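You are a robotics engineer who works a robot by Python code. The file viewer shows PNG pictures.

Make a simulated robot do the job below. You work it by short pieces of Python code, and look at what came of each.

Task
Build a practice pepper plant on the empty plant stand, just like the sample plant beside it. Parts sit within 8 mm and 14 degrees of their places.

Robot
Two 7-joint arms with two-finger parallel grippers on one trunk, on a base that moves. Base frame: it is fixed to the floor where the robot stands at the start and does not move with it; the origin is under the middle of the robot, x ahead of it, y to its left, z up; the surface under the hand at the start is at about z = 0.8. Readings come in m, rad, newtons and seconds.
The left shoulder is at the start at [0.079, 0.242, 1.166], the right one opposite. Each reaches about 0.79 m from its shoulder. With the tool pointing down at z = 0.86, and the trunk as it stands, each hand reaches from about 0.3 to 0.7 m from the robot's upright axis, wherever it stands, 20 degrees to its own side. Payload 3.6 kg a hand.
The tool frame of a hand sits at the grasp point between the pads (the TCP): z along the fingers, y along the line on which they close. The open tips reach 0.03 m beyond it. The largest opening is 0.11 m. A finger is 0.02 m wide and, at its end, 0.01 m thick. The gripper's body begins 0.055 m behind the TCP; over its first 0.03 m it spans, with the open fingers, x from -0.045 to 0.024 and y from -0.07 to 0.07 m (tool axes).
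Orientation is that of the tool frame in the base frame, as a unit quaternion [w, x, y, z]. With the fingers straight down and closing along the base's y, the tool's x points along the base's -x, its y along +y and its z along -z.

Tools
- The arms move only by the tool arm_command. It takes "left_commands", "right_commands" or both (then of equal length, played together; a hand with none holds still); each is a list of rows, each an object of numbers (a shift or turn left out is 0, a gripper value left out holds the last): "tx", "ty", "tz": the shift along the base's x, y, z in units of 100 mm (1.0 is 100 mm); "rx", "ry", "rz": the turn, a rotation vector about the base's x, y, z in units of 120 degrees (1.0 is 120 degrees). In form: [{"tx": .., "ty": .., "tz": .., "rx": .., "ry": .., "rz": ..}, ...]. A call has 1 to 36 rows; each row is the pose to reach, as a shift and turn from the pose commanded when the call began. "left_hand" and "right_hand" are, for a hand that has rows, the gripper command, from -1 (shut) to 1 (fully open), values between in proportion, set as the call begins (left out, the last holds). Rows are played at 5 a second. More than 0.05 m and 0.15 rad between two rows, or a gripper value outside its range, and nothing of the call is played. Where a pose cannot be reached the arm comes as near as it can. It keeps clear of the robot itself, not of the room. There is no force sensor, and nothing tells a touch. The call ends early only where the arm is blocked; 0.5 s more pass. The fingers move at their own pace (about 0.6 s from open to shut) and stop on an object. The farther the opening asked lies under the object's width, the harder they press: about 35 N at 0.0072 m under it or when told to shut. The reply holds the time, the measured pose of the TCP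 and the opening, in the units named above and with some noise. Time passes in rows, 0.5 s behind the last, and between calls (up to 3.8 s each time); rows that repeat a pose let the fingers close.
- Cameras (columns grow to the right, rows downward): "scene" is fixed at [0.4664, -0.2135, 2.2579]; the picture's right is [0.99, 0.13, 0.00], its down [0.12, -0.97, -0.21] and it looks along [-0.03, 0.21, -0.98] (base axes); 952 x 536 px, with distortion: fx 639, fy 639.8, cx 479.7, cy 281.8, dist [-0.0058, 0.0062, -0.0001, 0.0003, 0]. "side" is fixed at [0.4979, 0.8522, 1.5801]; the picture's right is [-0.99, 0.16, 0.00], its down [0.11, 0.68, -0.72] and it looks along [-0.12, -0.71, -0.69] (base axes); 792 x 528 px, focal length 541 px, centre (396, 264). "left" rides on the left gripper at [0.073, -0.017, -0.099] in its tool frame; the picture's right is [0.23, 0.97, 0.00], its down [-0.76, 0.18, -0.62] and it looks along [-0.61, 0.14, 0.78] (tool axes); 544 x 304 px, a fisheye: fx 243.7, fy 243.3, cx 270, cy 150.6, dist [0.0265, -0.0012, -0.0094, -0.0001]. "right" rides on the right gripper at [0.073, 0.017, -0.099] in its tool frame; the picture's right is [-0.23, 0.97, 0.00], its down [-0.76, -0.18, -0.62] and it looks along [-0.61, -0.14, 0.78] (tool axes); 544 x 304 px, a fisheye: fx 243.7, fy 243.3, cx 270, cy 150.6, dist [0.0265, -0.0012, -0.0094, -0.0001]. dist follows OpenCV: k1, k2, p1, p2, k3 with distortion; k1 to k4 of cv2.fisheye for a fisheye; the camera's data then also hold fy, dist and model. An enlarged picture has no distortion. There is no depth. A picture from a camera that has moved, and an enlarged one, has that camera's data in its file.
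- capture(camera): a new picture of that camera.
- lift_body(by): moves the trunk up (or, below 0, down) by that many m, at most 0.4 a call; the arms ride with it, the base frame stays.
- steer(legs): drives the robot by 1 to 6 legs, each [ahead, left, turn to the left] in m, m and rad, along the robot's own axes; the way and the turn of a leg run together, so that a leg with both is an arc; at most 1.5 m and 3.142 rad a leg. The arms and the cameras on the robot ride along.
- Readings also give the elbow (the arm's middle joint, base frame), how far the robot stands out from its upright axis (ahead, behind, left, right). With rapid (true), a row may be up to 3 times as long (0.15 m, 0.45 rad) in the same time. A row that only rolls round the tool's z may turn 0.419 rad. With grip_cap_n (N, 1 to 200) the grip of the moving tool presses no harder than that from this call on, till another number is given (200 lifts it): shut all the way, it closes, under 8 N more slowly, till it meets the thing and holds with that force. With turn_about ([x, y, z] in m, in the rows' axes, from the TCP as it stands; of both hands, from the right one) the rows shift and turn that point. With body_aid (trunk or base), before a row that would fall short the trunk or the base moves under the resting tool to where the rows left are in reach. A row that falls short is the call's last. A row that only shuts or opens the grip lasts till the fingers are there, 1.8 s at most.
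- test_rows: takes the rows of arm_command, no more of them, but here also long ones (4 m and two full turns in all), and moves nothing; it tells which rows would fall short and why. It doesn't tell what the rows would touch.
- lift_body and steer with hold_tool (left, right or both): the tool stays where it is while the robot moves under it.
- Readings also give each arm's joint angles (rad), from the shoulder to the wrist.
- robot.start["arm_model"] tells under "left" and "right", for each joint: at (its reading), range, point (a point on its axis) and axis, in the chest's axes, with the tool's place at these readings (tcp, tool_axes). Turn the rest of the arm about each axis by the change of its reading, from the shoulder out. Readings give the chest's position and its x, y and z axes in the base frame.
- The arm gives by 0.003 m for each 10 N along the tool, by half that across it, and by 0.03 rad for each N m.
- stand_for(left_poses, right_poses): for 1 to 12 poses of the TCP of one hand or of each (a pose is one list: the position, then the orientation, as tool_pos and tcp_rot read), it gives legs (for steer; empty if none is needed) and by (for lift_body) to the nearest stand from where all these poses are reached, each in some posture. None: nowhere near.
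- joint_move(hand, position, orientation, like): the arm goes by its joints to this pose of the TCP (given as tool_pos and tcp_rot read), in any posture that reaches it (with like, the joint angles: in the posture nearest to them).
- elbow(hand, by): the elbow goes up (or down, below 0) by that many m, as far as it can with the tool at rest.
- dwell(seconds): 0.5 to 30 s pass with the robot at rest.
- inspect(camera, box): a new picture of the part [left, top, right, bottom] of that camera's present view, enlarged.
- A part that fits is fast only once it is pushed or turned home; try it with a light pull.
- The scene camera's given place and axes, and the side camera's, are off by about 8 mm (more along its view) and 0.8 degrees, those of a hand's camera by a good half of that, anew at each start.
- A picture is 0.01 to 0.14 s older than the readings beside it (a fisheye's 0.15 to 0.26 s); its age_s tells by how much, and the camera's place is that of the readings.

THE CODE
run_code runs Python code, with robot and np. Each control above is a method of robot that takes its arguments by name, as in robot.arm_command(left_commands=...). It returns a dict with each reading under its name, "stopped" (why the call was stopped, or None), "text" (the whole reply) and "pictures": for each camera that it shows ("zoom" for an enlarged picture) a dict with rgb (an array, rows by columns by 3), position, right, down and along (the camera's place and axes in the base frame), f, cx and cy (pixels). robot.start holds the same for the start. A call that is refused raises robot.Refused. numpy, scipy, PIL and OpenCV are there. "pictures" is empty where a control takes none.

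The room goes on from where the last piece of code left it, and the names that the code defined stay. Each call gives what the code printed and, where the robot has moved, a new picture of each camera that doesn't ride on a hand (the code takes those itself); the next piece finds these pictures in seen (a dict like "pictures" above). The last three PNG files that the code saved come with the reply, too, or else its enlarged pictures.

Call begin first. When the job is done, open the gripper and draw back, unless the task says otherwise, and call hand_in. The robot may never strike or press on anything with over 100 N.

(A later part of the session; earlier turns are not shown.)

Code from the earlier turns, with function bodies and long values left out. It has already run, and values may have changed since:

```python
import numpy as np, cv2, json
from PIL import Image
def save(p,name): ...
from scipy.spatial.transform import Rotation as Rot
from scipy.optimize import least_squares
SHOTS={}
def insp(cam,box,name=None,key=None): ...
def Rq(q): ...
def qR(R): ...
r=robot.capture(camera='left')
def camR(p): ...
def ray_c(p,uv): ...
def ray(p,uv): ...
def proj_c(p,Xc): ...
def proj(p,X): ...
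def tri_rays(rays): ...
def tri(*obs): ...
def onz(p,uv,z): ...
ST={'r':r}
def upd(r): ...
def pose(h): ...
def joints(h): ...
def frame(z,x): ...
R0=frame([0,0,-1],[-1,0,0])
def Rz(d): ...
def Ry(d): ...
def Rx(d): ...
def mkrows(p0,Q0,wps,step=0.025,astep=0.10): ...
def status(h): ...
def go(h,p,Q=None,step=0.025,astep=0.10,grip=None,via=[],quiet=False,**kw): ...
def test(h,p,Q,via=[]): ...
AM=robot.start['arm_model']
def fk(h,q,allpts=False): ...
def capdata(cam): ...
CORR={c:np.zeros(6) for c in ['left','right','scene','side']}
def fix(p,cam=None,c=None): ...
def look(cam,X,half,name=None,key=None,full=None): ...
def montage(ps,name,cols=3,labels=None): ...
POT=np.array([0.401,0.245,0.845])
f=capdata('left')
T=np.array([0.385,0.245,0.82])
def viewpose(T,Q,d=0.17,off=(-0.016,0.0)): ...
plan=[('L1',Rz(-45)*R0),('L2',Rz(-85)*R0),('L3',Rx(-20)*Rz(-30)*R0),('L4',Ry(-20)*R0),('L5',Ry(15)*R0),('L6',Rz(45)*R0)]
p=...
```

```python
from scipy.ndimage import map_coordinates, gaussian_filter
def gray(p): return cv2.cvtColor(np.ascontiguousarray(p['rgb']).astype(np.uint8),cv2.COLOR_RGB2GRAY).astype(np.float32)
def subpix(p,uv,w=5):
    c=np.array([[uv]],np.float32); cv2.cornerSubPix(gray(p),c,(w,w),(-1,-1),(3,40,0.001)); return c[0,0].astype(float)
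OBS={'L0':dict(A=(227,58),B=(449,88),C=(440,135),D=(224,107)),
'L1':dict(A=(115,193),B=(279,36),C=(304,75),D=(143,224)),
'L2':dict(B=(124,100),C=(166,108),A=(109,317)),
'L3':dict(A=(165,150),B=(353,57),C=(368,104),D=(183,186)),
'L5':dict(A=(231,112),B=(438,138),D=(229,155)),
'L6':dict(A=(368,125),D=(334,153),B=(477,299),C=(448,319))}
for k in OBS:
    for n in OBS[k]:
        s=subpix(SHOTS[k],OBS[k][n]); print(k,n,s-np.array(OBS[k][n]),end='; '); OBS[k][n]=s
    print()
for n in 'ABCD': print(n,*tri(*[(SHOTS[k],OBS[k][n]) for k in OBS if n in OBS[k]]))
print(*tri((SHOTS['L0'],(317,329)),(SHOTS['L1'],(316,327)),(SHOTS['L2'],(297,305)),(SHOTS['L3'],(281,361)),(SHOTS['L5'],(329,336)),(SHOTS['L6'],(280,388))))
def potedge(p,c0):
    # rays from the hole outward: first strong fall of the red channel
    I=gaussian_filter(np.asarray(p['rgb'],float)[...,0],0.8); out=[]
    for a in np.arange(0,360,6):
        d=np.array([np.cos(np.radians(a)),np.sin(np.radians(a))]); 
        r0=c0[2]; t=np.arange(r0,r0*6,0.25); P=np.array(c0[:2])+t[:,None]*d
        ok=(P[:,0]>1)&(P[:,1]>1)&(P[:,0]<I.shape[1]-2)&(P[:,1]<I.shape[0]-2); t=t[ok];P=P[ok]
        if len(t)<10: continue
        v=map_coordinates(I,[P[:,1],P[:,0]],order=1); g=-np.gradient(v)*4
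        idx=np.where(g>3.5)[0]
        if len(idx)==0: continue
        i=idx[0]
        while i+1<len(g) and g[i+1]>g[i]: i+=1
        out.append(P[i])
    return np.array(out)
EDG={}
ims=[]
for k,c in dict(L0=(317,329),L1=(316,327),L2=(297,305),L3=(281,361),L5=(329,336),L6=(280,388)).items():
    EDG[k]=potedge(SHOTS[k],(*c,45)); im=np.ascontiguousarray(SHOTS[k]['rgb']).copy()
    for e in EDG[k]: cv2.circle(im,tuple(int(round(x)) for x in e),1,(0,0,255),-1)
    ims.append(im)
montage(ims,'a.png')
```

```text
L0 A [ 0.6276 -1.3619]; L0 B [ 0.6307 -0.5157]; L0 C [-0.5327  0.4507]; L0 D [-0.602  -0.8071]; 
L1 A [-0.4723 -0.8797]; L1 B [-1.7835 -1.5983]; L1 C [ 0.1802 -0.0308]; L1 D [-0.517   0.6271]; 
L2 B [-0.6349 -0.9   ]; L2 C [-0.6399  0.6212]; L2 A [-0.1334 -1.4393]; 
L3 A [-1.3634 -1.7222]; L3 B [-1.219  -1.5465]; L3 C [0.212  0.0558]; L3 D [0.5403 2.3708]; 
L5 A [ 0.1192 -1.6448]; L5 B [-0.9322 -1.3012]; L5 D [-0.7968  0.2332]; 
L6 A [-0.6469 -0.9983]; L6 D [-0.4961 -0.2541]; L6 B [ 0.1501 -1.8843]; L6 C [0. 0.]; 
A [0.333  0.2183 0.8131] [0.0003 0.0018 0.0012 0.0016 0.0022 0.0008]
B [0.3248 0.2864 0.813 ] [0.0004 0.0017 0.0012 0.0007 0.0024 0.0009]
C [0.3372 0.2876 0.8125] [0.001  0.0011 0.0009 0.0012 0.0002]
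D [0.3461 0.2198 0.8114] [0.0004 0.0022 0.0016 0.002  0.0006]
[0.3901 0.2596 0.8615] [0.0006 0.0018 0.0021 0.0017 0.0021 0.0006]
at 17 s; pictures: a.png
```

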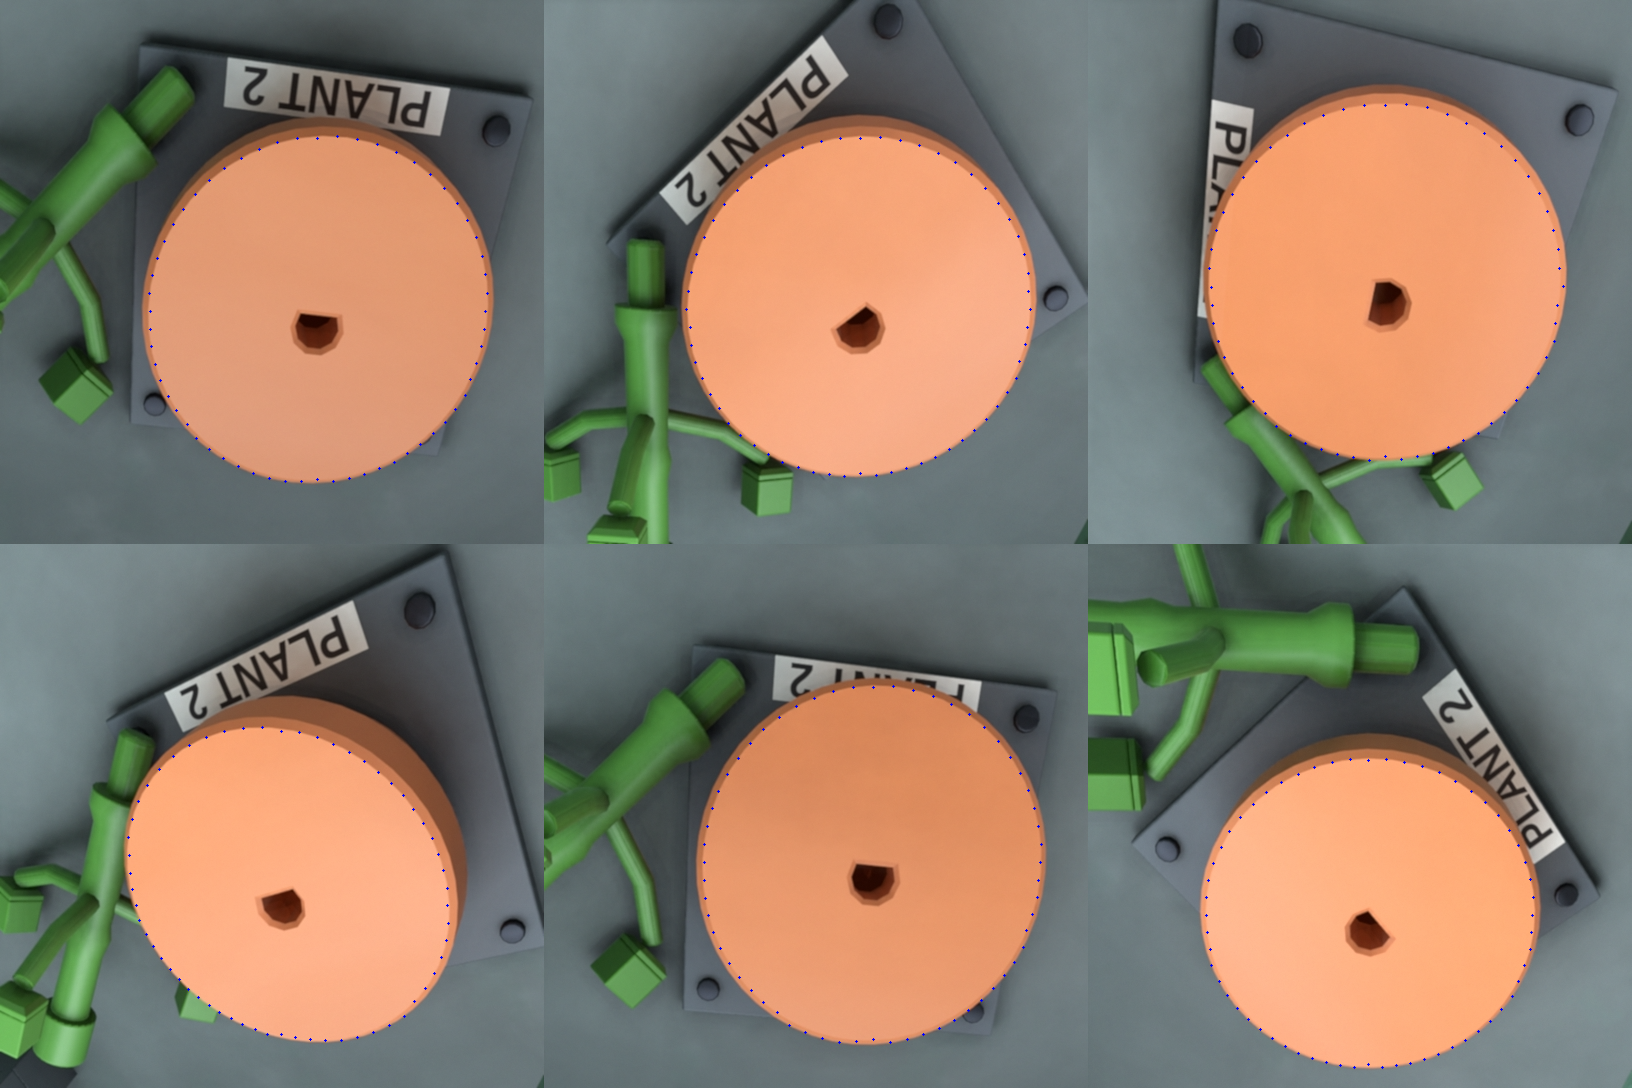

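```python
def circ_res(p,E,c,rad):
    o=np.array(p['position']);Rm=camR(p)
    D=np.c_[(E[:,0]-p['cx'])/p['f'],(E[:,1]-p['cy'])/p['f'],np.ones(len(E))]@Rm.T
    X=o+D*((c[2]-o[2])/D[:,2])[:,None]
    return np.hypot(X[:,0]-c[0],X[:,1]-c[1])-rad
def res(x,detail=False):
    c=x[:6];pot=x[6:9];rad=x[9];P=dict(zip('ABCD',x[10:22].reshape(4,3)));out=[]
    for k in OBS:
        p=fix(SHOTS[k],'left',c); rr=[]
        for n in OBS[k]:
            o,d=ray(p,OBS[k][n]); v=P[n]-o; rr+=list((v-d*(v@d))*1000)
        e=circ_res(p,EDG[k],pot,rad)*1000
        if detail: print(k,np.round(rr,2),'rim rms',e.std(),e.mean())
        out+=rr+list(e*0.4)
    out+=list(c[:3]/0.005*0.1)+list(c[3:]/0.01*0.1)
    return np.array(out)
x0=np.r_[np.zeros(6),0.39,0.26,0.86,0.047,0.333,0.2183,0.8131,0.3248,0.2864,0.813,0.3372,0.2876,0.8125,0.3461,0.2198,0.8114]
s=least_squares(res,x0,loss='soft_l1',f_scale=0.3); res(s.x,True); print(s.x[:3]*1000,np.degrees(s.x[3:6]),s.x[6:10],s.x[10:].reshape(4,3))
cov=np.linalg.inv(s.jac.T@s.jac)*0.2**2; print(np.sqrt(np.diag(cov))[:10]*1000)
```

```text
L0 [ 0.18 -0.04  0.02 -0.1  -0.18 -0.04 -0.27 -0.31 -0.09  0.12 -0.06  0.02] rim rms 0.4434838078241411 0.09644357607155724
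L1 [1.19 0.04 0.11 1.12 0.11 0.07 0.96 0.04 0.11 1.14 0.11 0.14] rim rms 0.9771414614068465 -0.12872723455387852
L2 [ 0.01 -0.27  0.05 -0.06 -0.22  0.04  0.08 -0.2   0.08] rim rms 0.6231295756924332 -0.06553905073749405
L3 [-1.64  0.17 -0.38  0.11  0.6  -0.18  0.02  0.29 -0.09 -1.89 -0.1  -0.36] rim rms 0.8130313464098898 -0.3188586406848512
L5 [ 0.07 -2.6   0.06 -0.04 -2.65 -0.54  0.26 -2.7   0.04] rim rms 1.7598500268501938 0.010090599455266561
L6 [-0.82  1.05  0.18 -0.77  0.75  0.1  -0.82  0.65  0.3  -0.04  0.17  0.07] rim rms 0.6512530222381698 0.09187055447447597
[-0.3287 -4.3821 -8.1846] [-0.8059  0.638  -1.5685] [0.3888 0.2599 0.858  0.0538] [[0.3307 0.215  0.8074]
 [0.3204 0.2855 0.8062]
 [0.3336 0.2874 0.8058]
 [0.3441 0.2167 0.8065]]
[1.0789 0.7084 1.5421 2.7823 5.8263 6.1626 0.1381 0.1105 0.3336 0.2885]
at 17 s; pictures: none, as the robot has not moved
```

```python
upd(robot.dwell(seconds=1.0)); status('left')
p=look('left',T,0.085,None,'L6b')
q=SHOTS['L6']
for a in (q,p): print(a['position'],a['right'],a['along'],a['f'],a['cx'],a['cy'])
print(OBS['L6']['A'],subpix(p,OBS['L6']['A']),OBS['L6']['B'],subpix(p,OBS['L6']['B']))
print(ST['r']['text'])
for k in OBS:
    s_=SHOTS[k]; tp,tq=s_['tool']['left']; print(k,tq.inv().apply(s_['position']-tp),(tq.inv()*Rot.from_matrix(camR(s_))).as_rotvec())
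```

```text
left pos [0.3735 0.235  0.9892] z [ 0.006 -0.004 -1.   ] x [-0.7081 -0.7062 -0.0014] w 0.1098 q [ 1.744  1.063 -1.531  2.32   2.236 -1.946  2.677] elb [0.2565, 0.4995, 1.1677] stopped None
[0.3326 0.1697 1.0876] [-0.8499  0.527  -0.0091] [ 0.334   0.5253 -0.7826] 771.8 279.8 570.2
[0.3324 0.1699 1.0878] [-0.8488  0.5287 -0.0085] [ 0.3342  0.5241 -0.7833] 766.1 281.7 568.4
[367.3531 124.0017] [371.9384 125.2264] [477.1501 297.1157] [480.8085 297.4879]
t: 18.2
left_tool_pos: [0.3735, 0.235, 0.9892]
left_tcp_rot: [0.002, -0.382, 0.924, -0.003]
left_gripper_width: 0.1098
left_joint angles: [1.744, 1.063, -1.531, 2.32, 2.236, -1.946, 2.677]
left_elbow: [0.2565, 0.4995, 1.1677]
right_tool_pos: [0.4041, -0.0785, 1.1099]
right_tcp_rot: [-0.001, 0.0, 1.0, 0.001]
right_gripper_width: 0.1099
right_joint angles: [2.229, 0.475, -1.686, 1.936, -1.705, 1.848, -2.302]
right_elbow: [0.3351, -0.3559, 1.3008]
trunk travel left (down, up): [-0.282, 0.481]
robot x, y, heading: [0.0022, 0.0002, 0.001]
stands out: [0.464, 0.275, 0.562, 0.418]
chest position: [0.0589, 0.0007, 1.1697]
chest axes: [[0.9865, 0.0, -0.1639], [0.0, 1.0, -0.0001], [0.1639, 0.0001, 0.9865]]
L0 [ 0.0734 -0.0177 -0.0991] [-0.5653 -0.4496  1.2878]
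L1 [ 0.0745 -0.0191 -0.0982] [-0.5671 -0.4524  1.2882]
L2 [ 0.0725 -0.0191 -0.0975] [-0.5697 -0.4521  1.2862]
L3 [ 0.0743 -0.0185 -0.0976] [-0.5683 -0.4493  1.2876]
L5 [ 0.0727 -0.0162 -0.098 ] [-0.5683 -0.4502  1.2873]
L6 [ 0.075  -0.0179 -0.0986] [-0.5651 -0.449   1.287 ]
at 18 s; pictures: scene, side, 057_zoom.png
```

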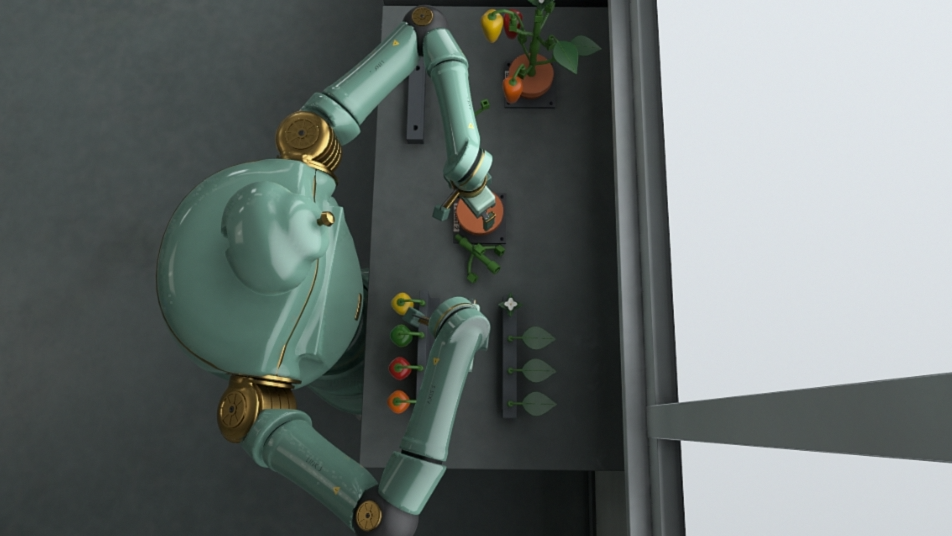

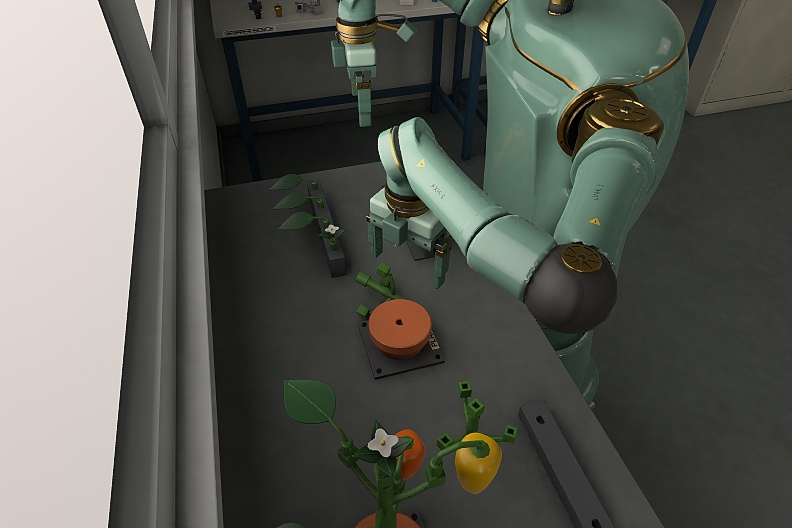

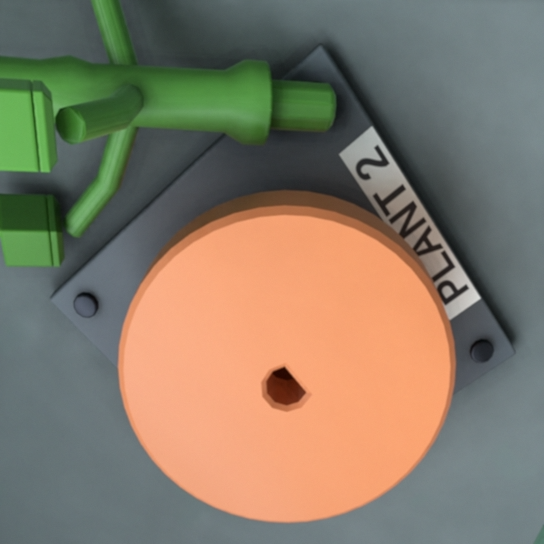

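```python
MOUNT={'left':(np.array([0.073,-0.017,-0.099]),Rot.from_rotvec([-0.567,-0.4505,1.2875]))}
def viatool(p,h,usepicrot=False):
    tp,tq=p['tool'][h]; q=dict(p); q['position']=tp+tq.apply(MOUNT[h][0])
    if not usepicrot: q['right'],q['down'],q['along']=(tq*MOUNT[h][1]).as_matrix().T
    return q
ORIG={k:SHOTS[k] for k in OBS}
for mode in (False,True):
    for k in OBS: SHOTS[k]=viatool(ORIG[k],'left',mode)
    s=least_squares(res,x0,loss='soft_l1',f_scale=0.3); res(s.x,True); print(s.cost,s.x[:3]*1000,np.degrees(s.x[3:6]),s.x[6:10],s.x[10:].reshape(4,3))
SHOTS.update(ORIG)
```

```text
L0 [ 0.29 -0.15  0.03  0.05 -0.31 -0.06 -0.   -0.04 -0.01  0.21 -0.1   0.03] rim rms 0.41585722809870385 0.17827365520012664
L1 [ 0.19  0.29 -0.07  0.2   0.39 -0.    0.19  0.64 -0.    0.16  0.16 -0.02] rim rms 0.7635083383413521 -0.17776442978368623
L2 [-0.27 -0.87  0.18 -0.28 -0.5   0.11 -0.07 -0.62  0.26] rim rms 0.46164447636796657 0.007812685408632255
L3 [-1.88 -0.06 -0.25 -0.02  0.11 -0.04  0.03  0.11 -0.03 -2.14 -0.59 -0.09] rim rms 0.8873311618121663 -0.08702381174404428
L5 [ 1.23  0.26 -0.15  1.02  0.23 -0.09  1.19  0.21 -0.09] rim rms 0.9471550583426628 -0.04551351027890598
L6 [-0.75 -0.   -0.01 -0.79 -0.02 -0.05 -0.84  0.    0.01  0.01 -0.08 -0.03] rim rms 0.5447533861295079 -0.016767430995018668
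13.916661900030984 [ 3.2753 -3.4777 -2.8737] [-0.4186 -1.193   1.2666] [0.3905 0.2603 0.8609 0.0523] [[0.3314 0.2199 0.8104]
 [0.3254 0.2892 0.8102]
 [0.3385 0.2907 0.8101]
 [0.3444 0.221  0.8104]]
L0 [ 0.25 -0.06  0.02  0.06 -0.2  -0.04  0.04 -0.1  -0.02  0.17 -0.01  0.02] rim rms 0.4207066333503384 0.14798013069151963
L1 [ 0.27  0.49 -0.12  0.26  0.65 -0.01  0.29  0.78 -0.    0.24  0.41 -0.09] rim rms 0.8711993416455495 -0.19168592739889864
L2 [-0.2  -0.47  0.11 -0.13 -0.23  0.05 -0.08 -0.18  0.09] rim rms 0.4829891619884463 0.03507106774354914
L3 [-2.13 -0.14 -0.25 -0.1   0.14 -0.06 -0.02  0.04 -0.02 -2.39 -0.63 -0.13] rim rms 0.9532236126311788 -0.062181802368358706
L5 [ 1.12 -0.24 -0.11  0.98 -0.18 -0.16  1.11 -0.28 -0.06] rim rms 1.0767837139911178 -0.0893547378003157
L6 [-1.05  0.2   0.02 -1.07  0.17 -0.04 -1.03  0.24  0.11 -0.13 -0.04 -0.02] rim rms 0.6290151274400366 -0.10894565906872633
15.948467656903071 [ 3.0581 -6.3019  0.1793] [-0.6655 -1.2888  1.3374] [0.3903 0.2595 0.8591 0.0519] [[0.3317 0.2196 0.809 ]
 [0.3259 0.2884 0.8088]
 [0.3389 0.2897 0.8085]
 [0.3446 0.2206 0.809 ]]
at 18 s; pictures: none, as the robot has not moved
```

```python
KS=list(OBS)
def res2(x,detail=False,intr=False):
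    pot=x[0:3];rad=x[3];P=dict(zip('ABCD',x[4:16].reshape(4,3)));out=[]
    for i,k in enumerate(KS):
        c=x[16+6*i:22+6*i]
        p=fix(SHOTS[k],'left',c); rr=[]
        for n in OBS[k]:
            o,d=ray(p,OBS[k][n]); v=P[n]-o; rr+=list((v-d*(v@d))*1000)
        e=circ_res(p,EDG[k],pot,rad)*1000
        if detail: print(k,np.round(c[:3]*1000,1),np.round(np.degrees(c[3:]),2),np.round(rr,2),'rim rms',round(e.std(),3))
        out+=rr+list(e*0.4)+list(c[:3]/0.005*0.1)+list(c[3:]/0.01*0.1)
    return np.array(out)
x1=np.r_[x0[6:],np.zeros(36)]
s=least_squares(res2,x1); res2(s.x,True); print(s.x[:16])
k='L0'; print(np.round(circ_res(fix(SHOTS[k],'left',s.x[16:22]),EDG[k],s.x[:3],s.x[3])*1000,2))
k='L3'; print(np.round(circ_res(fix(SHOTS[k],'left',s.x[34:40]),EDG[k],s.x[:3],s.x[3])*1000,2))
for k in KS: print(k,SHOTS[k]['f'],SHOTS[k]['cx'],SHOTS[k]['cy'],SHOTS[k]['rgb'].shape,SHOTS[k]['age_s'])
```

```text
L0 [14.1 -0.2 19.3] [ 0.35  0.58 -0.03] [ 0.04 -0.02  0.    0.03  0.01  0.   -0.05  0.08  0.01  0.08  0.01  0.01] rim rms 0.226
L1 [-3.  10.4  5. ] [ 0.22 -0.21 -0.51] [-0.   -0.01  0.    0.05  0.02  0.   -0.05  0.01 -0.    0.01 -0.03  0.01] rim rms 0.201
L2 [-16.6  14.3   9.7] [-0.14 -0.57 -0.85] [ 0.06  0.   -0.01 -0.05  0.01  0.    0.   -0.04  0.02] rim rms 0.225
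L3 [-33.1  17.5  13.1] [ 0.46 -0.8   0.73] [ 0.02  0.05 -0.03  0.03 -0.02  0.01 -0.06 -0.05  0.01 -0.14 -0.02 -0.02] rim rms 0.245
L5 [ 15.7 -13.2  -0.5] [ 0.5   0.49 -0.07] [-0.01  0.    0.    0.04  0.   -0.01  0.06 -0.   -0.01] rim rms 0.252
L6 [20.7 24.4 17. ] [-0.17  0.41  0.42] [-0.04  0.02  0.   -0.01  0.03  0.01 -0.22 -0.02 -0.    0.21 -0.05 -0.02] rim rms 0.219
[0.3655 0.2628 0.9494 0.032  0.3297 0.237  0.9184 0.3246 0.2796 0.9182 0.3326 0.2806 0.9183 0.3378 0.2379 0.9182]
[-0.38 -0.25 -0.19 -0.23  0.48  0.46  0.43  0.23  0.19  0.14  0.21  0.1   0.04  0.12  0.14 -0.7  -0.17  0.04  0.11  0.16  0.13  0.16  0.29  0.37 -0.3  -0.27
 -0.23 -0.2  -0.17 -0.15 -0.36 -0.4  -0.04  0.03  0.04  0.11  0.09  0.09  0.09  0.12  0.14  0.09  0.1   0.12  0.17 -0.19  0.05  0.    0.02  0.02  0.02  0.
 -0.06 -0.07 -0.06 -0.05 -0.1  -0.16 -0.13 -0.52]
[-0.26 -0.04 -0.11 -0.11 -0.08 -0.17 -0.17  0.64  0.51  0.35  0.24  0.22 -0.2  -0.51 -0.71 -0.88 -0.1  -0.01  0.   -0.06  0.09  0.01  0.06  0.25  0.13  0.2
  0.25  0.22  0.3   0.31 -0.33 -0.15 -0.31 -0.26  0.19  0.15  0.08  0.07  0.1   0.05  0.04  0.06  0.09  0.06 -0.03 -0.32  0.05  0.06  0.05  0.03  0.08  0.03
  0.04  0.07  0.01  0.05  0.09  0.05  0.02  0.07]
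L0 866.1 256.6 640.8 (544, 544, 3) 0.21
L1 766.1 277.7 569.6 (544, 544, 3) 0.201
L2 771.8 275.7 571.6 (544, 544, 3) 0.209
L3 766.1 285.7 567.0 (544, 544, 3) 0.215
L5 771.8 287.8 572.4 (544, 544, 3) 0.222
L6 771.8 279.8 570.2 (544, 544, 3) 0.229
at 18 s; pictures: none, as the robot has not moved
```

```python
def rest(t=0.6): return upd(robot.dwell(seconds=t))
base=np.array([0.36,0.245,1.0])
seq=[(base,R0),(base+[0,0.03,0],R0),(base,R0),(base+[0.02,0,0],R0),(base,R0),(base+[0,0,0.04],R0),(base,R0),(base+[0,-0.03,0],R0),(base,R0)]
LAB=np.array([0.335,0.2545,0.809])
for i,(p,Q) in enumerate(seq):
    go('left',p,Q,quiet=True); rest(0.8)
    s_=look('left',LAB,0.05,None,'M%d'%i); s_['q']=joints('left'); s_['fk']=fk('left',joints('left'))
    tp,tq=pose('left')
    uv=proj(s_,[[0.3317,0.2196,0.809],[0.3259,0.2884,0.8088]])
    print(i,tp,np.degrees((tq*R0.inv()).as_rotvec()),'mount',tq.inv().apply(s_['position']-tp)*1000,'fk-read',(s_['fk'][0]-tp)*1000,uv.ravel())
montage([SHOTS['M%d'%i] for i in range(9)],'a.png')
```

```text
0 [0.3595 0.2447 0.9991] [ 0.     -0.1146  0.1146] mount [ 73.5387 -18.7528 -99.5472] fk-read [-1.25   -2.422   0.8574] [ 83.9274 195.6967 450.1431 257.8299]
1 [0.3604 0.2749 1.0006] [ 0.     -0.1146  0.1146] mount [ 73.9411 -17.752  -97.348 ] fk-read [-1.7484 -1.8545  0.6246] [ 91.5442 165.5515 470.1511 229.3931]
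2 [0.3591 0.244  0.9998] [-0.1146  0.6875  0.1146] mount [ 73.5104 -16.9503 -97.5913] fk-read [-0.7082 -0.0178  0.1019] [ 85.5692 199.8003 452.8161 261.2337]
3 [0.38   0.2466 0.9994] [ 0.1146 -0.3438  0.1146] mount [ 72.0426 -17.9575 -99.1702] fk-read [-0.8244 -1.7585  0.7081] [ 78.5223 111.1479 460.589  178.7971]
left at [0.3584 0.2455 1.0015] err mm [-1.6  0.5  1.5] deg [ 0.1146 -0.2292 -0.3438] w 0.1098 stopped None
4 [0.3587 0.2454 1.0014] [ 0.1146 -0.2292 -0.3438] mount [ 72.5094 -17.042  -97.4249] fk-read [ 0.1105 -1.6959 -0.6628] [ 86.1877 191.1785 454.9479 249.7364]
5 [0.3607 0.2447 1.0387] [0.     0.3438 0.1146] mount [ 73.6357 -18.1534 -99.6601] fk-read [-0.7876 -1.4499  0.555 ] [ 81.278  184.7619 453.4931 248.0613]
6 [0.3596 0.2443 0.9999] [ 0.1146 -0.1146  0.    ] mount [ 72.8024 -17.7024 -98.8814] fk-read [-1.2139 -1.1076  0.3516] [ 85.5762 190.8868 453.0051 252.1652]
7 [0.3616 0.2142 1.001 ] [-0.1146 -0.1146 -0.1146] mount [ 73.6711 -17.0427 -97.6138] fk-read [-0.4337 -0.5881  0.5173] [ 89.8743 223.5513 424.0907 279.3239]
8 [0.36   0.2457 0.9989] [-0.1146 -0.1146 -0.1146] mount [ 74.1691 -17.5447 -98.1138] fk-read [-1.8002 -1.1003  1.1479] [ 82.9226 191.3816 451.7476 253.5173]
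at 35 s; pictures: scene, side, a.png
```

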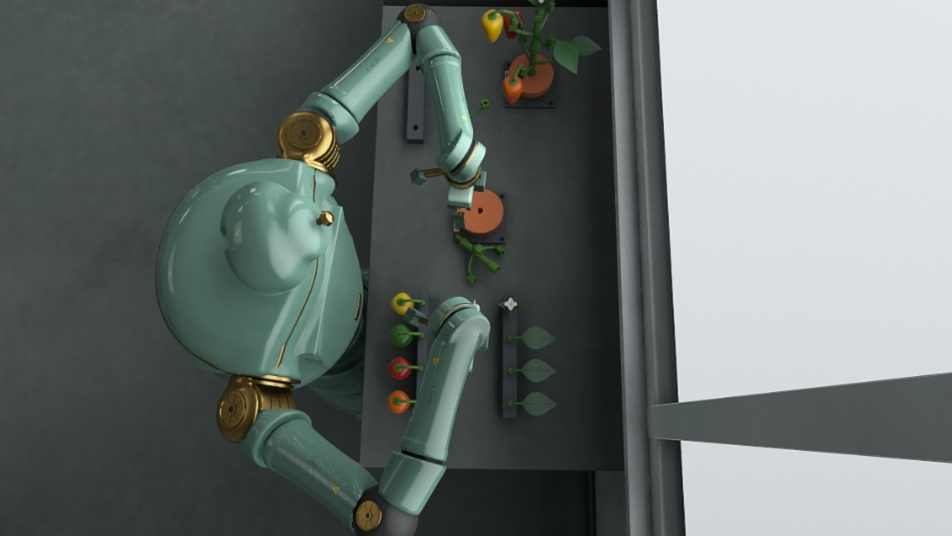

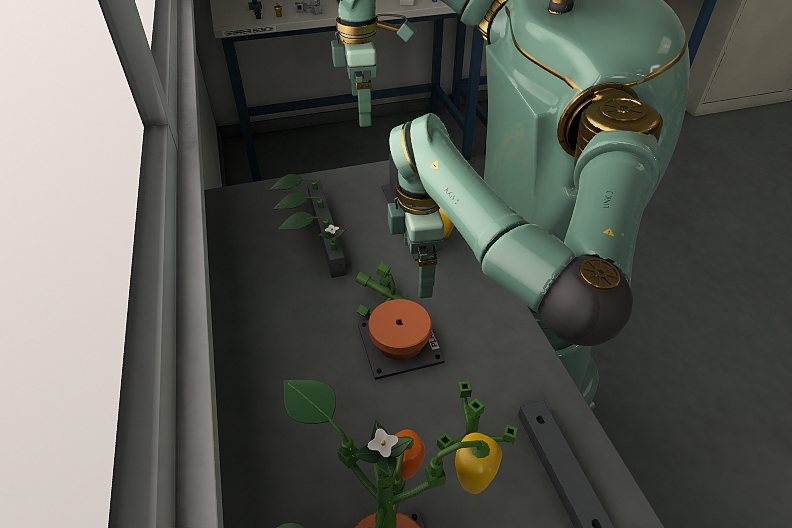

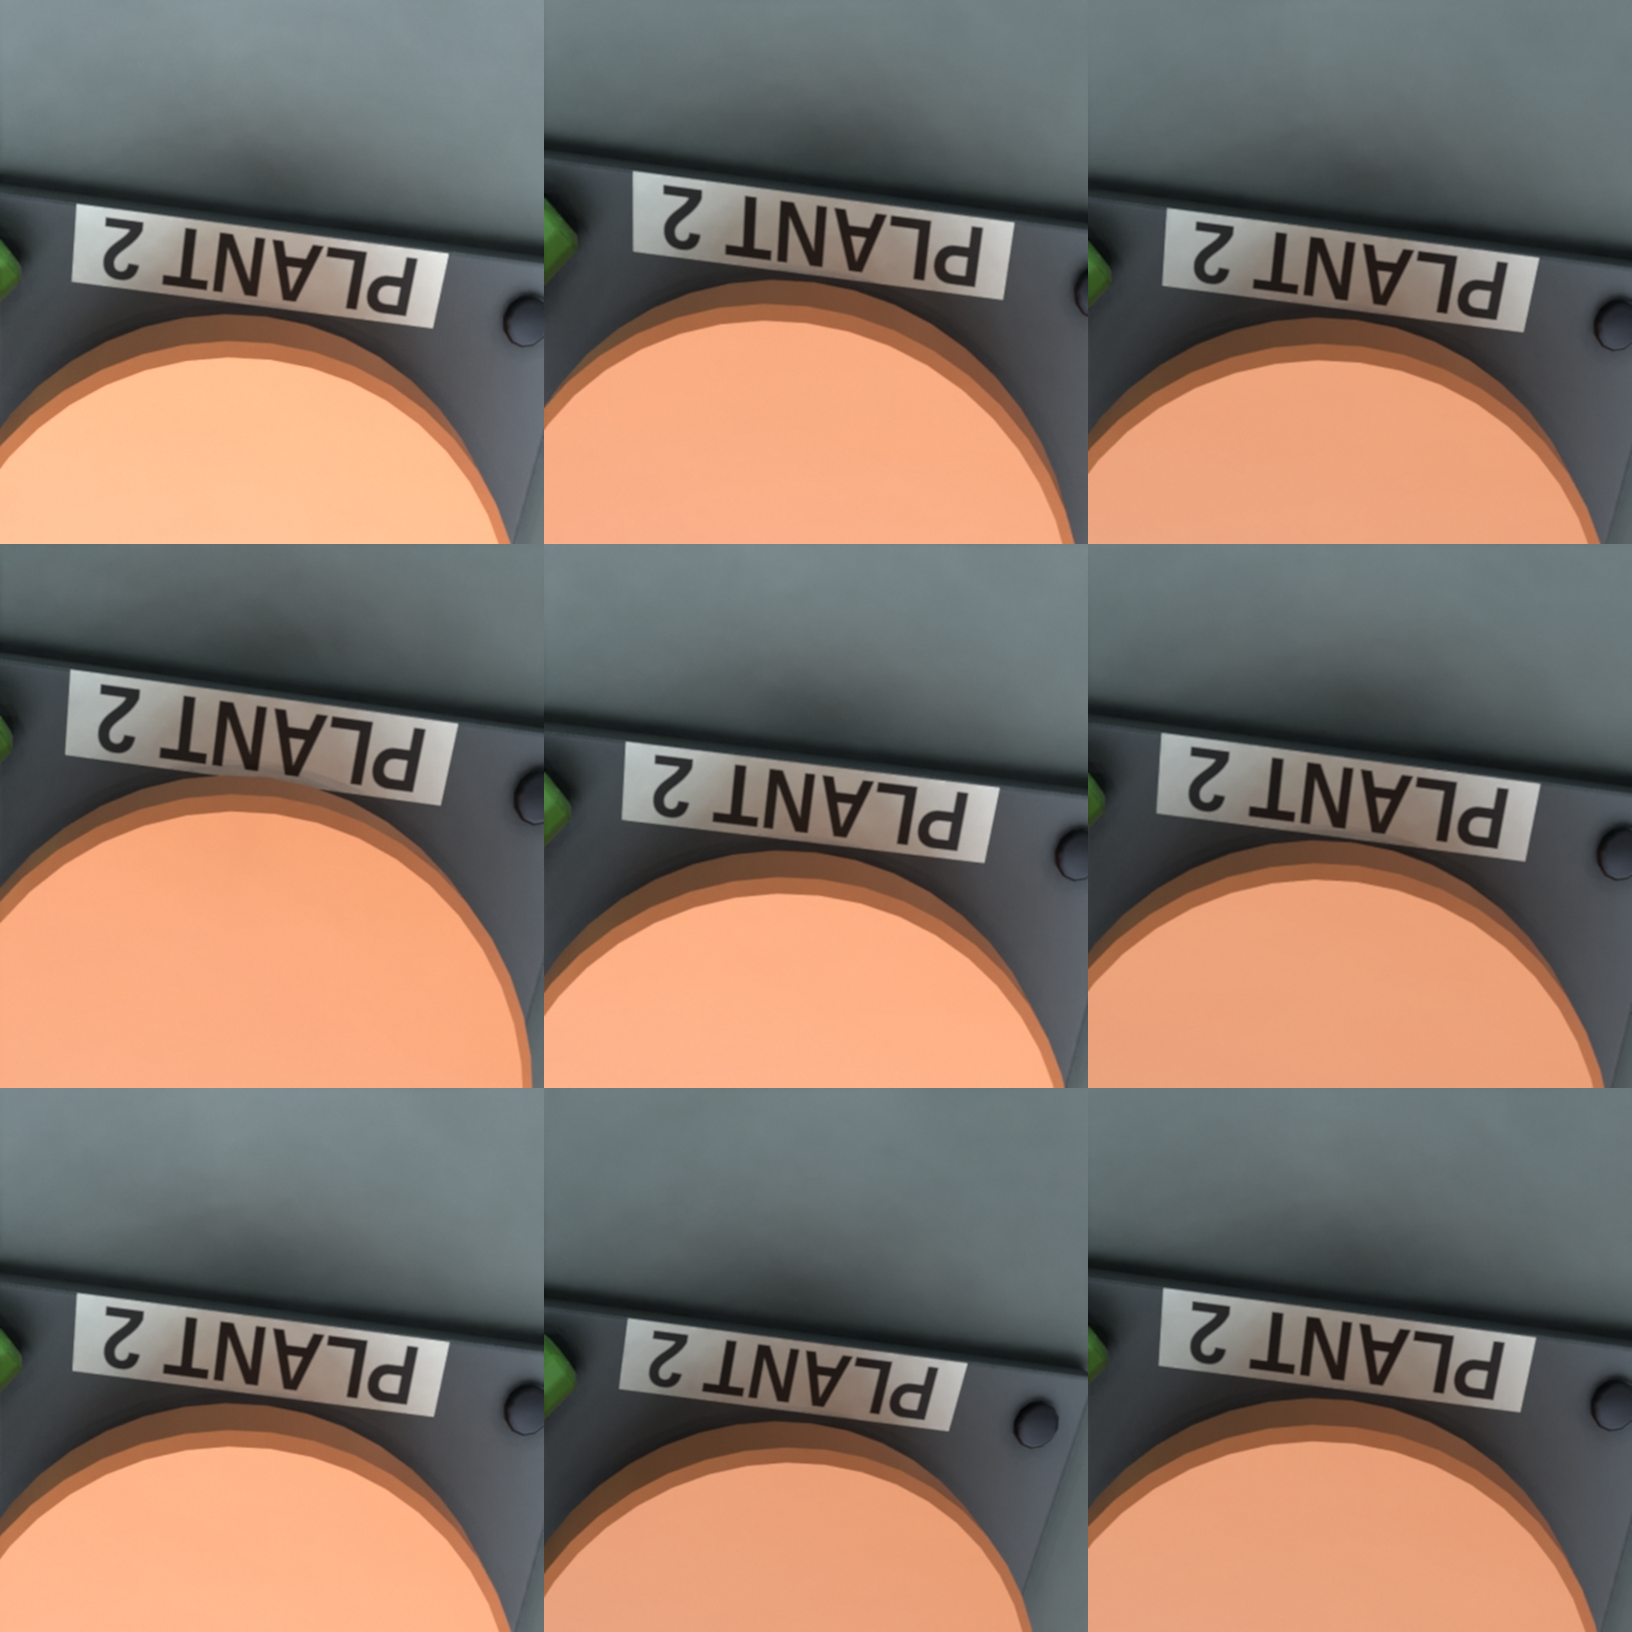

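```python
def label_corners(p,guess3d):
    uv=proj(p,guess3d); g=gray(p)
    m=(gaussian_filter(g,1.0)>85)&(np.abs(p['rgb'][...,0].astype(int)-p['rgb'][...,2])<45)
    return uv
G={0:[(77,204),(449,254),(433,329),(72,282)],1:[(89,171),(471,222),(459,300),(89,251)],2:[(79,208),(451,257),(436,333),(74,286)],3:[(70,125),(458,179),(441,262),(65,211)],4:[(82,198),(456,243),(441,320),(78,276)],5:[(74,189),(452,240),(437,318),(68,270)],6:[(77,205),(450,254),(434,329),(72,282)],7:[(84,230),(424,275),(404,344),(75,301)],8:[(75,200),(448,249),(433,325),(70,278)]}
MO={i:dict(zip('ABCD',[subpix(SHOTS['M%d'%i],g,6) for g in G[i]])) for i in G}
# commanded pose, relative to an unknown first one
cp,cq=seq[0][0].copy(),R0; CM=[(cp,cq)]
for i in range(1,9):
    tp,tq=SHOTS['M%d'%(i-1)]['tool']['left']; cp=cp+(seq[i][0]-tp); cq=(seq[i][1]*tq.inv())*cq; CM.append((cp,cq))
def withpose(p,tp,tq,h='left'):
    q=dict(p); q['position']=tp+tq.apply(MOUNT[h][0]); q['right'],q['down'],q['along']=(tq*MOUNT[h][1]).as_matrix().T; return q
for name in ['pic','read','fk','cmd']:
    out=[]
    for i in range(9):
        p=SHOTS['M%d'%i]
        q={'pic':p,'read':withpose(p,*p['tool']['left']),'fk':withpose(p,*p['fk']),'cmd':withpose(p,*CM[i])}[name]
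        P=np.array([onz(q,MO[i][n],0.809) for n in 'ABCD']); c=P.mean(0); d=P[1]+P[2]-P[0]-P[3]
        out.append([c[0]*1000,c[1]*1000,np.degrees(np.arctan2(d[1],d[0])),np.linalg.norm(d)*500])
    out=np.array(out); print(name,out.mean(0),out.std(0)); print(np.round((out-out.mean(0)).T,2))
```

```text
pic [335.6758 253.9288  96.5592  69.607 ] [0.5454 0.2142 0.0361 0.1701]
[[-0.02 -0.62  0.04  0.8  -0.45 -0.64  1.01 -0.16  0.04]
 [-0.07  0.39 -0.01  0.03  0.29 -0.23 -0.12  0.04 -0.32]
 [ 0.06 -0.04 -0.04 -0.01  0.03  0.   -0.01 -0.04  0.04]
 [ 0.14 -0.33 -0.01  0.19 -0.04  0.16  0.13 -0.01 -0.23]]
read [336.1352 254.4762  96.5007  69.7579] [0.639  0.5267 0.0822 0.1325]
[[ 0.08  0.71 -0.67  0.09 -1.24 -0.48  0.24  0.44  0.83]
 [ 0.71  0.06 -1.2   0.45  0.45  0.03 -0.34 -0.19  0.01]
 [ 0.03  0.03  0.01  0.08  0.08  0.06  0.   -0.15 -0.14]
 [-0.15 -0.06  0.11  0.01  0.2  -0.14 -0.01  0.18 -0.16]]
fk [335.3555 253.1788  96.5234  69.8594] [0.5278 0.2735 0.0588 0.0726]
[[-0.53 -0.48  0.33  0.28 -0.49 -0.26 -0.01  1.22 -0.05]
 [-0.18 -0.35  0.62  0.23 -0.02 -0.08 -0.07  0.1  -0.25]
 [ 0.   -0.02 -0.02 -0.14  0.    0.09  0.06  0.02  0.01]
 [-0.03 -0.    0.03  0.08 -0.06 -0.13 -0.03  0.14  0.  ]]
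cmd [337.4378 254.7905  96.3067  69.898 ] [0.8726 0.6248 0.109  0.0731]
[[-0.92 -1.27  0.67  0.35 -0.65  0.91  1.54 -0.38 -0.24]
 [ 0.83  0.24  0.44  0.39 -0.83 -0.89 -0.85  0.36  0.31]
 [ 0.11 -0.   -0.15 -0.19  0.18  0.04  0.01 -0.05  0.05]
 [-0.06 -0.1   0.06  0.12 -0.01 -0.1   0.07  0.02  0.  ]]
at 35 s; pictures: none, as the robot has not moved
```

```python
LC=np.array([[0.3317,0.2196,0.809],[0.3259,0.2884,0.809],[0.3389,0.2897,0.809],[0.3446,0.2206,0.809]])
# reference ortho picture of the label
S=5.0 # px per mm
REFC=np.array([[30,30],[30+350,30],[30+350,30+66],[30,30+66]],np.float32)
def warp_label(p,uv): 
    Hm=cv2.getPerspectiveTransform(np.array(uv,np.float32),REFC)
    return cv2.warpPerspective(np.ascontiguousarray(p['rgb']),Hm,(410,126),flags=cv2.INTER_LINEAR),Hm
REF,_=warp_label(SHOTS['M0'],[MO[0][n] for n in 'ABCD'])
def norm_g(im):
    g=cv2.cvtColor(im,cv2.COLOR_RGB2GRAY).astype(np.float32); return (g-gaussian_filter(g,10)).astype(np.float32)
def find_label(p,guess=None):
    uv=proj(fix(p),LC) if guess is None else guess
    # coarse shift
    Hm=cv2.getPerspectiveTransform(np.array(uv,np.float32),REFC+40)
    big=cv2.warpPerspective(np.ascontiguousarray(p['rgb']),Hm,(490,206))
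    m=cv2.matchTemplate(norm_g(big),norm_g(REF)[22:104,22:388],cv2.TM_CCOEFF_NORMED); _,mx,_,loc=cv2.minMaxLoc(m)
    c=REFC-22+np.array(loc,np.float32); uv=cv2.perspectiveTransform(c[None],np.linalg.inv(Hm))[0]
    for it in range(2):
        w,Hm=warp_label(p,uv); wi=w.astype(int)
        bad=((wi[...,0]-wi[...,2])>40)|(wi.sum(2)==0)|((wi[...,1]-wi[...,0])>30); bad=cv2.dilate(bad.astype(np.uint8),np.ones((7,7)))
        mask=np.zeros((126,410),np.uint8);mask[22:104,22:388]=1; mask[bad>0]=0
        cc,Wm=cv2.findTransformECC(norm_g(REF),norm_g(w),np.eye(2,3,dtype=np.float32),cv2.MOTION_AFFINE,(3,100,1e-6),mask,3)
        c=REFC@Wm[:,:2].T+Wm[:,2]; uv=cv2.perspectiveTransform(c[None].astype(np.float32),np.linalg.inv(Hm))[0]
    return uv,cc,mask.sum()/(82*366)
CAL=[]
def calshot(h,p,Q):
    t=test(h,p,Q)
    if 'every row' not in t: print('skip',t[:120]); return
    go(h,p,Q,quiet=True); rest(0.8)
    f=capdata(h); s_=look(h,LAB,0.05,None,None,f); s2=look(h,[0.39,0.26,0.86],0.065,None,None,f)
    try: uv,cc,fr=find_label(s_)
    except Exception as e: uv,cc,fr=None,0,0
    CAL.append(dict(h=h,lab=s_,pot=s2,uv=uv,cc=cc,fr=fr)); print(len(CAL)-1,round(cc,3),round(fr,2),ST['r'][h+'_elbow'],joints(h))
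T2=np.array([0.35,0.255,0.82])
for Q,d in [(Rz(45)*R0,0.17),(Rz(20)*Rx(15)*R0,0.16),(Ry(-10)*R0,0.2),(Rz(-30)*R0,0.13),(Rz(-30)*R0,0.25),(Rx(-25)*R0,0.17),(Rx(-20)*Rz(-45)*R0,0.17),(Rz(-70)*R0,0.17),(Rx(20)*Rz(-90)*R0,0.17),(Rx(25)*Rz(-30)*R0,0.17),(Rx(30)*R0,0.2)]:
    calshot('left',viewpose(T2,Q,d,(-0.01,0)),Q)
montage([c['lab'] for c in CAL],'a.png',4)
```

```text
0 0.994 0.97 [0.2326, 0.5165, 1.1634] [ 1.726  1.154 -1.51   2.426  2.258 -1.962  2.702]
1 0.996 1.0 [0.313, 0.4489, 1.1716] [ 1.768  0.819 -1.637  2.292  2.409 -2.22   2.613]
skip left hand would fall short: row 3, 4 (row 3: joint 4 at its end (1 is at the shoulder); short by 0.019 m and 0.105 rad; 
2 0.996 1.0 [0.215, 0.5198, 1.1169] [ 1.328  1.182 -1.225  2.442  2.133 -2.053  1.395]
3 0.997 0.99 [0.2285, 0.5157, 1.1805] [ 1.78   1.152 -1.237  2.377  2.697 -2.292  1.574]
left at [0.3363 0.3246 0.9756] err mm [-3.7    -2.2451  1.5277] deg [-0.1819  0.1615  0.1989] w 0.1098 stopped None
4 0.995 1.0 [0.0876, 0.5562, 1.1721] [ 1.318  1.634 -1.236  2.274  2.33  -1.47   0.998]
left at [0.3458 0.3198 0.9762] err mm [ 2.8711  0.0119 -1.1293] deg [-0.0468  0.0446 -0.167 ] w 0.1098 stopped None
5 0.993 0.99 [0.1104, 0.5522, 1.1621] [ 1.314  1.562 -1.187  2.288  2.272 -1.569  0.368]
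6 0.993 0.89 [0.2171, 0.5204, 1.1397] [ 1.482  1.196 -1.229  2.416  2.313 -2.11   0.707]
7 0.992 0.78 [0.3288, 0.4303, 1.177] [ 1.784  0.735 -1.621  2.34   2.506 -2.409  0.953]
left at [0.3401 0.1861 0.9761] err mm [-1.2397 -1.5864 -0.0854] deg [ 0.167  -0.2361 -0.2329] w 0.1098 stopped None
8 0.995 1.0 [0.3502, 0.3844, 1.2295] [ 1.984  0.559 -1.909  2.313  2.379 -2.117  1.908]
9 0.994 1.0 [0.358, 0.3248, 1.2839] [ 2.129  0.347 -2.016  2.213  2.463 -1.99   2.388]
at 63 s; pictures: scene, side
```

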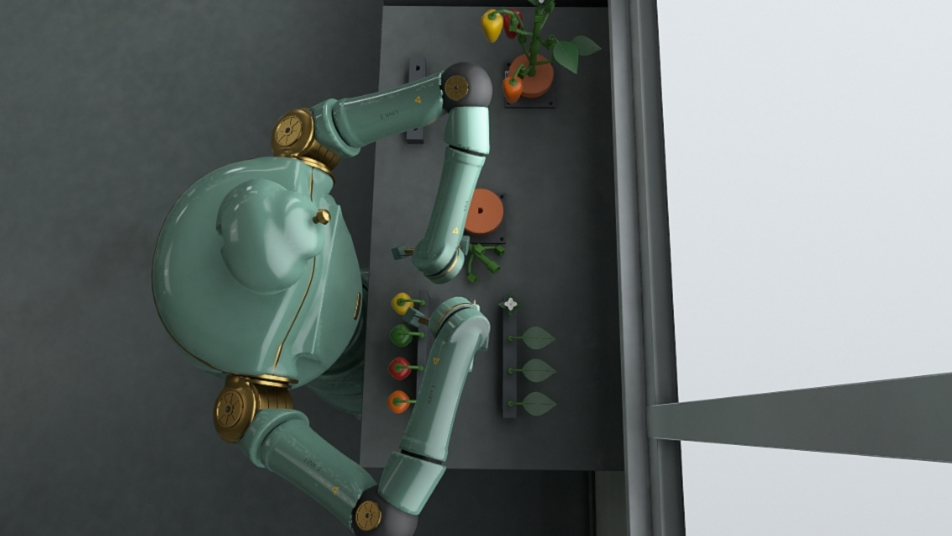

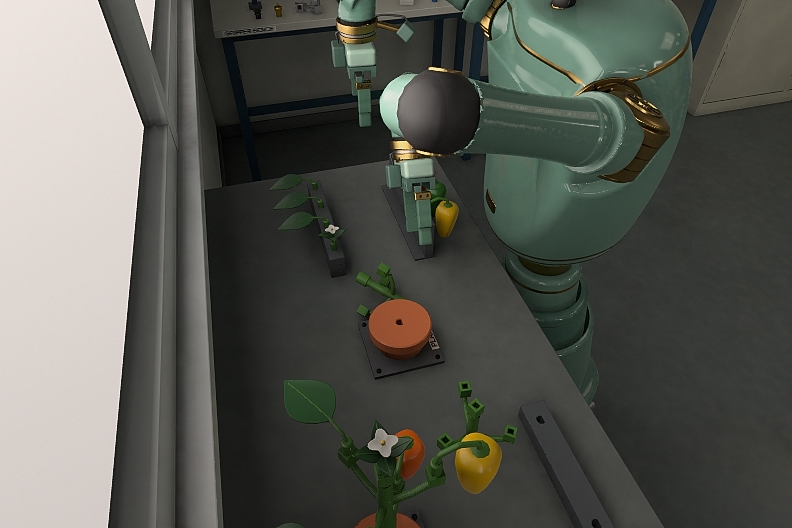

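```python
print(ST['r']['chest position'],ST['r']['chest axes'],ST['r']['robot x, y, heading'])
for i in range(9):
    s_=SHOTS['M%d'%i]; uv,cc,fr=find_label(s_); CAL.append(dict(h='left',lab=s_,pot=None,uv=uv,cc=cc,fr=fr))
for c in CAL:
    if c['pot'] is not None:
        uv=proj(c['pot'],[0.39,0.26,0.86])[0]; c['E']=potedge(c['pot'],(*uv,60))
def labpts(x): # x: cx,cy,z,yaw,len,wid
    u=np.array([-np.sin(x[3]),np.cos(x[3]),0]);v=np.array([np.cos(x[3]),np.sin(x[3]),0]);c=np.array(x[:3])
    return np.array([c-u*x[4]/2-v*x[5]/2,c+u*x[4]/2-v*x[5]/2,c+u*x[4]/2+v*x[5]/2,c-u*x[4]/2+v*x[5]/2])
def res3(x,detail=False):
    cs={'left':x[:6],'right':x[6:12]}; P=labpts(x[12:18]); pot=x[18:21];rad=x[21]; out=[]
    for i,c in enumerate(CAL):
        d=x[22+3*i:25+3*i]
        def ff(p):
            q=fix(p,c['h'],cs[c['h']]); q['position']=q['position']+d; return q
        e=(proj(ff(c['lab']),P)-c['uv']).ravel(); out+=list(e/0.7); e2=np.zeros(1)
        if c['pot'] is not None:
            e2=circ_res(ff(c['pot']),c['E'],pot,rad)*1000; out+=list(np.tanh(e2/0.5)*0.5/0.6)
        out+=list(d/0.0005)
        if detail: print(i,c['h'],np.round(d*1000,2),np.round(e,1),round(float(np.median(np.abs(e2))),2))
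    for c in cs.values(): out+=list(c[:3]/0.004)+list(c[3:]/0.008)
    return np.array(out)
def fitcal():
    x=np.r_[np.zeros(12),0.335,0.2545,0.809,0.11,0.07,0.013,0.39,0.26,0.86,0.052,np.zeros(3*len(CAL))]
    s=least_squares(res3,x,x_scale=0.001); res3(s.x,True); sd=np.sqrt(np.diag(np.linalg.inv(s.jac.T@s.jac)))
    print('left',s.x[:3]*1000,np.degrees(s.x[3:6]),'+-',sd[:3]*1000,np.degrees(sd[3:6])); print('right',s.x[6:9]*1000,np.degrees(s.x[9:12]),'+-',sd[6:9]*1000,np.degrees(sd[9:12])); print('label',s.x[12:18],np.degrees(s.x[15]),'pot',s.x[18:22],sd[18:21]*1000)
    return s
s=fitcal()
```

```text
[0.057, 0.0009, 1.178] [[0.9878, 0.0, -0.1559], [0.0, 1.0, 0.0], [0.1559, 0.0, 0.9878]] [0.0022, 0.0002, 0.001]
0 left [-1.2  -0.25 -0.77] [-0.2 -0.3  0.2  0.2  0.  -0.5  0.2  0.5] 0.14
1 left [-0.12 -0.19 -0.4 ] [-0.1 -0.3  0.1  0.3 -0.4 -0.4  0.5  0. ] 0.12
2 left [ 0.71  0.38 -0.08] [-0.2 -0.1  0.7  0.2 -0.3  0.2  0.4 -0.2] 0.1
3 left [ 0.01  0.59 -0.11] [-0.3  0.4  0.1 -0.3 -0.6 -0.3  0.4  0.2] 0.13
4 left [0.88 0.07 0.72] [-0.4  0.   0.6  0.2 -0.1 -0.3  0.2  0.4] 0.1
5 left [ 0.01 -0.2   0.38] [ 0.1  0.3  0.2 -0.3 -0.6 -0.1  0.6  0.1] 0.08
6 left [-0.4  -0.44 -0.03] [-0.3  0.7  0.1 -0.4 -0.3  0.2  0.3  0.2] 0.13
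7 left [-0.24  0.1   0.31] [-0.1  0.4  0.  -0.2 -0.3  0.3  0.2 -0.4] 0.09
8 left [-0.11  1.    0.38] [-0.2  0.   0.6  0.1 -0.2  0.1  0.4 -0.2] 0.05
9 left [ 0.64 -1.07 -0.71] [-0.1 -0.1 -0.2  0.4 -0.7 -0.2  0.5 -0.2] 0.07
10 left [ 0.04  0.06 -0.24] [-0.1 -0.4  0.2  0.5 -0.6 -0.1  0.6 -0.1] 0.0
11 left [ 0.52 -0.19  0.57] [-0.8 -0.1  0.7  0.1 -0.1 -0.1  0.1  0.4] 0.0
12 left [-0.07 -0.    0.02] [-0.4 -0.1  0.4  0.1 -0.3 -0.3  0.4  0.3] 0.0
13 left [-0.61 -0.03 -0.33] [-0.2 -0.2  0.2  0.1 -0.5 -0.4  0.6  0.2] 0.0
14 left [ 0.4  -0.33  0.12] [-0.4 -0.4  0.4  0.5 -0.4  0.   0.3 -0. ] 0.0
15 left [ 0.54  0.4  -0.1 ] [-0.1 -0.3  0.2  0.3 -0.6 -0.1  0.6  0.2] 0.0
16 left [-0.95  0.13 -0.33] [-0.2 -0.2  0.3  0.2 -0.5 -0.4  0.6  0.1] 0.0
17 left [ 0.09 -0.27  0.16] [-0.5 -0.1  0.5  0.2 -0.2 -0.2  0.2  0.2] 0.0
18 left [-0.15  0.24  0.46] [-0.6 -0.4  0.8  0.4 -0.1  0.1  0.1  0. ] 0.0
left [ 1.1914 -1.0085 -3.227 ] [-0.1373 -0.2694 -0.0955] +- [0.4614 0.6714 1.2983] [0.0679 0.1008 0.1323]
right [0. 0. 0.] [ 0. -0. -0.] +- [4. 4. 4.] [0.4584 0.4584 0.4584]
label [0.334  0.2534 0.8089 0.1133 0.0701 0.0131] 6.489176142895845 pot [0.3893 0.2597 0.8608 0.0521] [0.281  0.2526 0.5572]
at 63 s; pictures: none, as the robot has not moved
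```

```python
CORR['left']=s.x[:6].copy(); POT=s.x[18:21].copy(); LC=labpts(s.x[12:18]); TYAW=np.degrees(s.x[15])
go('left',[0.36,0.25,1.05],R0)
r=upd(robot.lift_body(by=0.15)); status('left'); status('right'); print(r['chest position'],r['chest axes'],r['trunk travel left (down, up)'])
SAM=np.array([0.47,0.60,0.98])
Q=frame([0.25,0.75,-0.6],[-0.3,-0.6,-0.75])
for Q in [frame([0.25,0.75,-0.6],[0,0,1]),frame([0.25,0.75,-0.6],[-1,0,0]),frame([0.25,0.75,-0.6],[0,0,-1])]:
    p=viewpose(SAM,Q,0.26,(-0.05,0)); print(p,test('left',p,Q))
```

```text
left at [0.3589 0.2487 1.0484] err mm [-1.1 -1.3 -1.6] deg [-0.1146 -0.1146 -0.2292] w 0.1098 stopped None
left pos [0.3611 0.2506 1.1987] z [-0.002  0.    -1.   ] x [-1.     0.002  0.002] w 0.1098 q [ 1.974  1.049 -1.763  2.189  2.393 -1.902  1.731] elb [0.2116, 0.4995, 1.3824] stopped None
right pos [ 0.4052 -0.076   1.2598] z [-0.006  0.    -1.   ] x [-1.     0.     0.006] w 0.1099 q [ 2.103  0.436 -1.768  1.796 -1.705  1.808 -2.409] elb [0.2997, -0.3485, 1.4599] stopped None
[0.0202, -0.0003, 1.3285] [[0.9987, 0.0, -0.0513], [0.0, 1.0, -0.0001], [0.0513, 0.0001, 0.9987]] [-0.441, 0.322]
[0.4141 0.4322 1.177 ] every row is in reach
[0.3561 0.4134 1.1293] every row is in reach
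[0.3949 0.3748 1.0974] left hand would fall short: row 9, 10, 11 (row 9: joint 3, 7 at its end (1 is at the shoulder); short by 0.007 m and 0.07 rad; another posture of the arm reaches the last pose; with body_aid the robot looks for a place from which the rows are in reach)
at 67 s; pictures: scene, side
```

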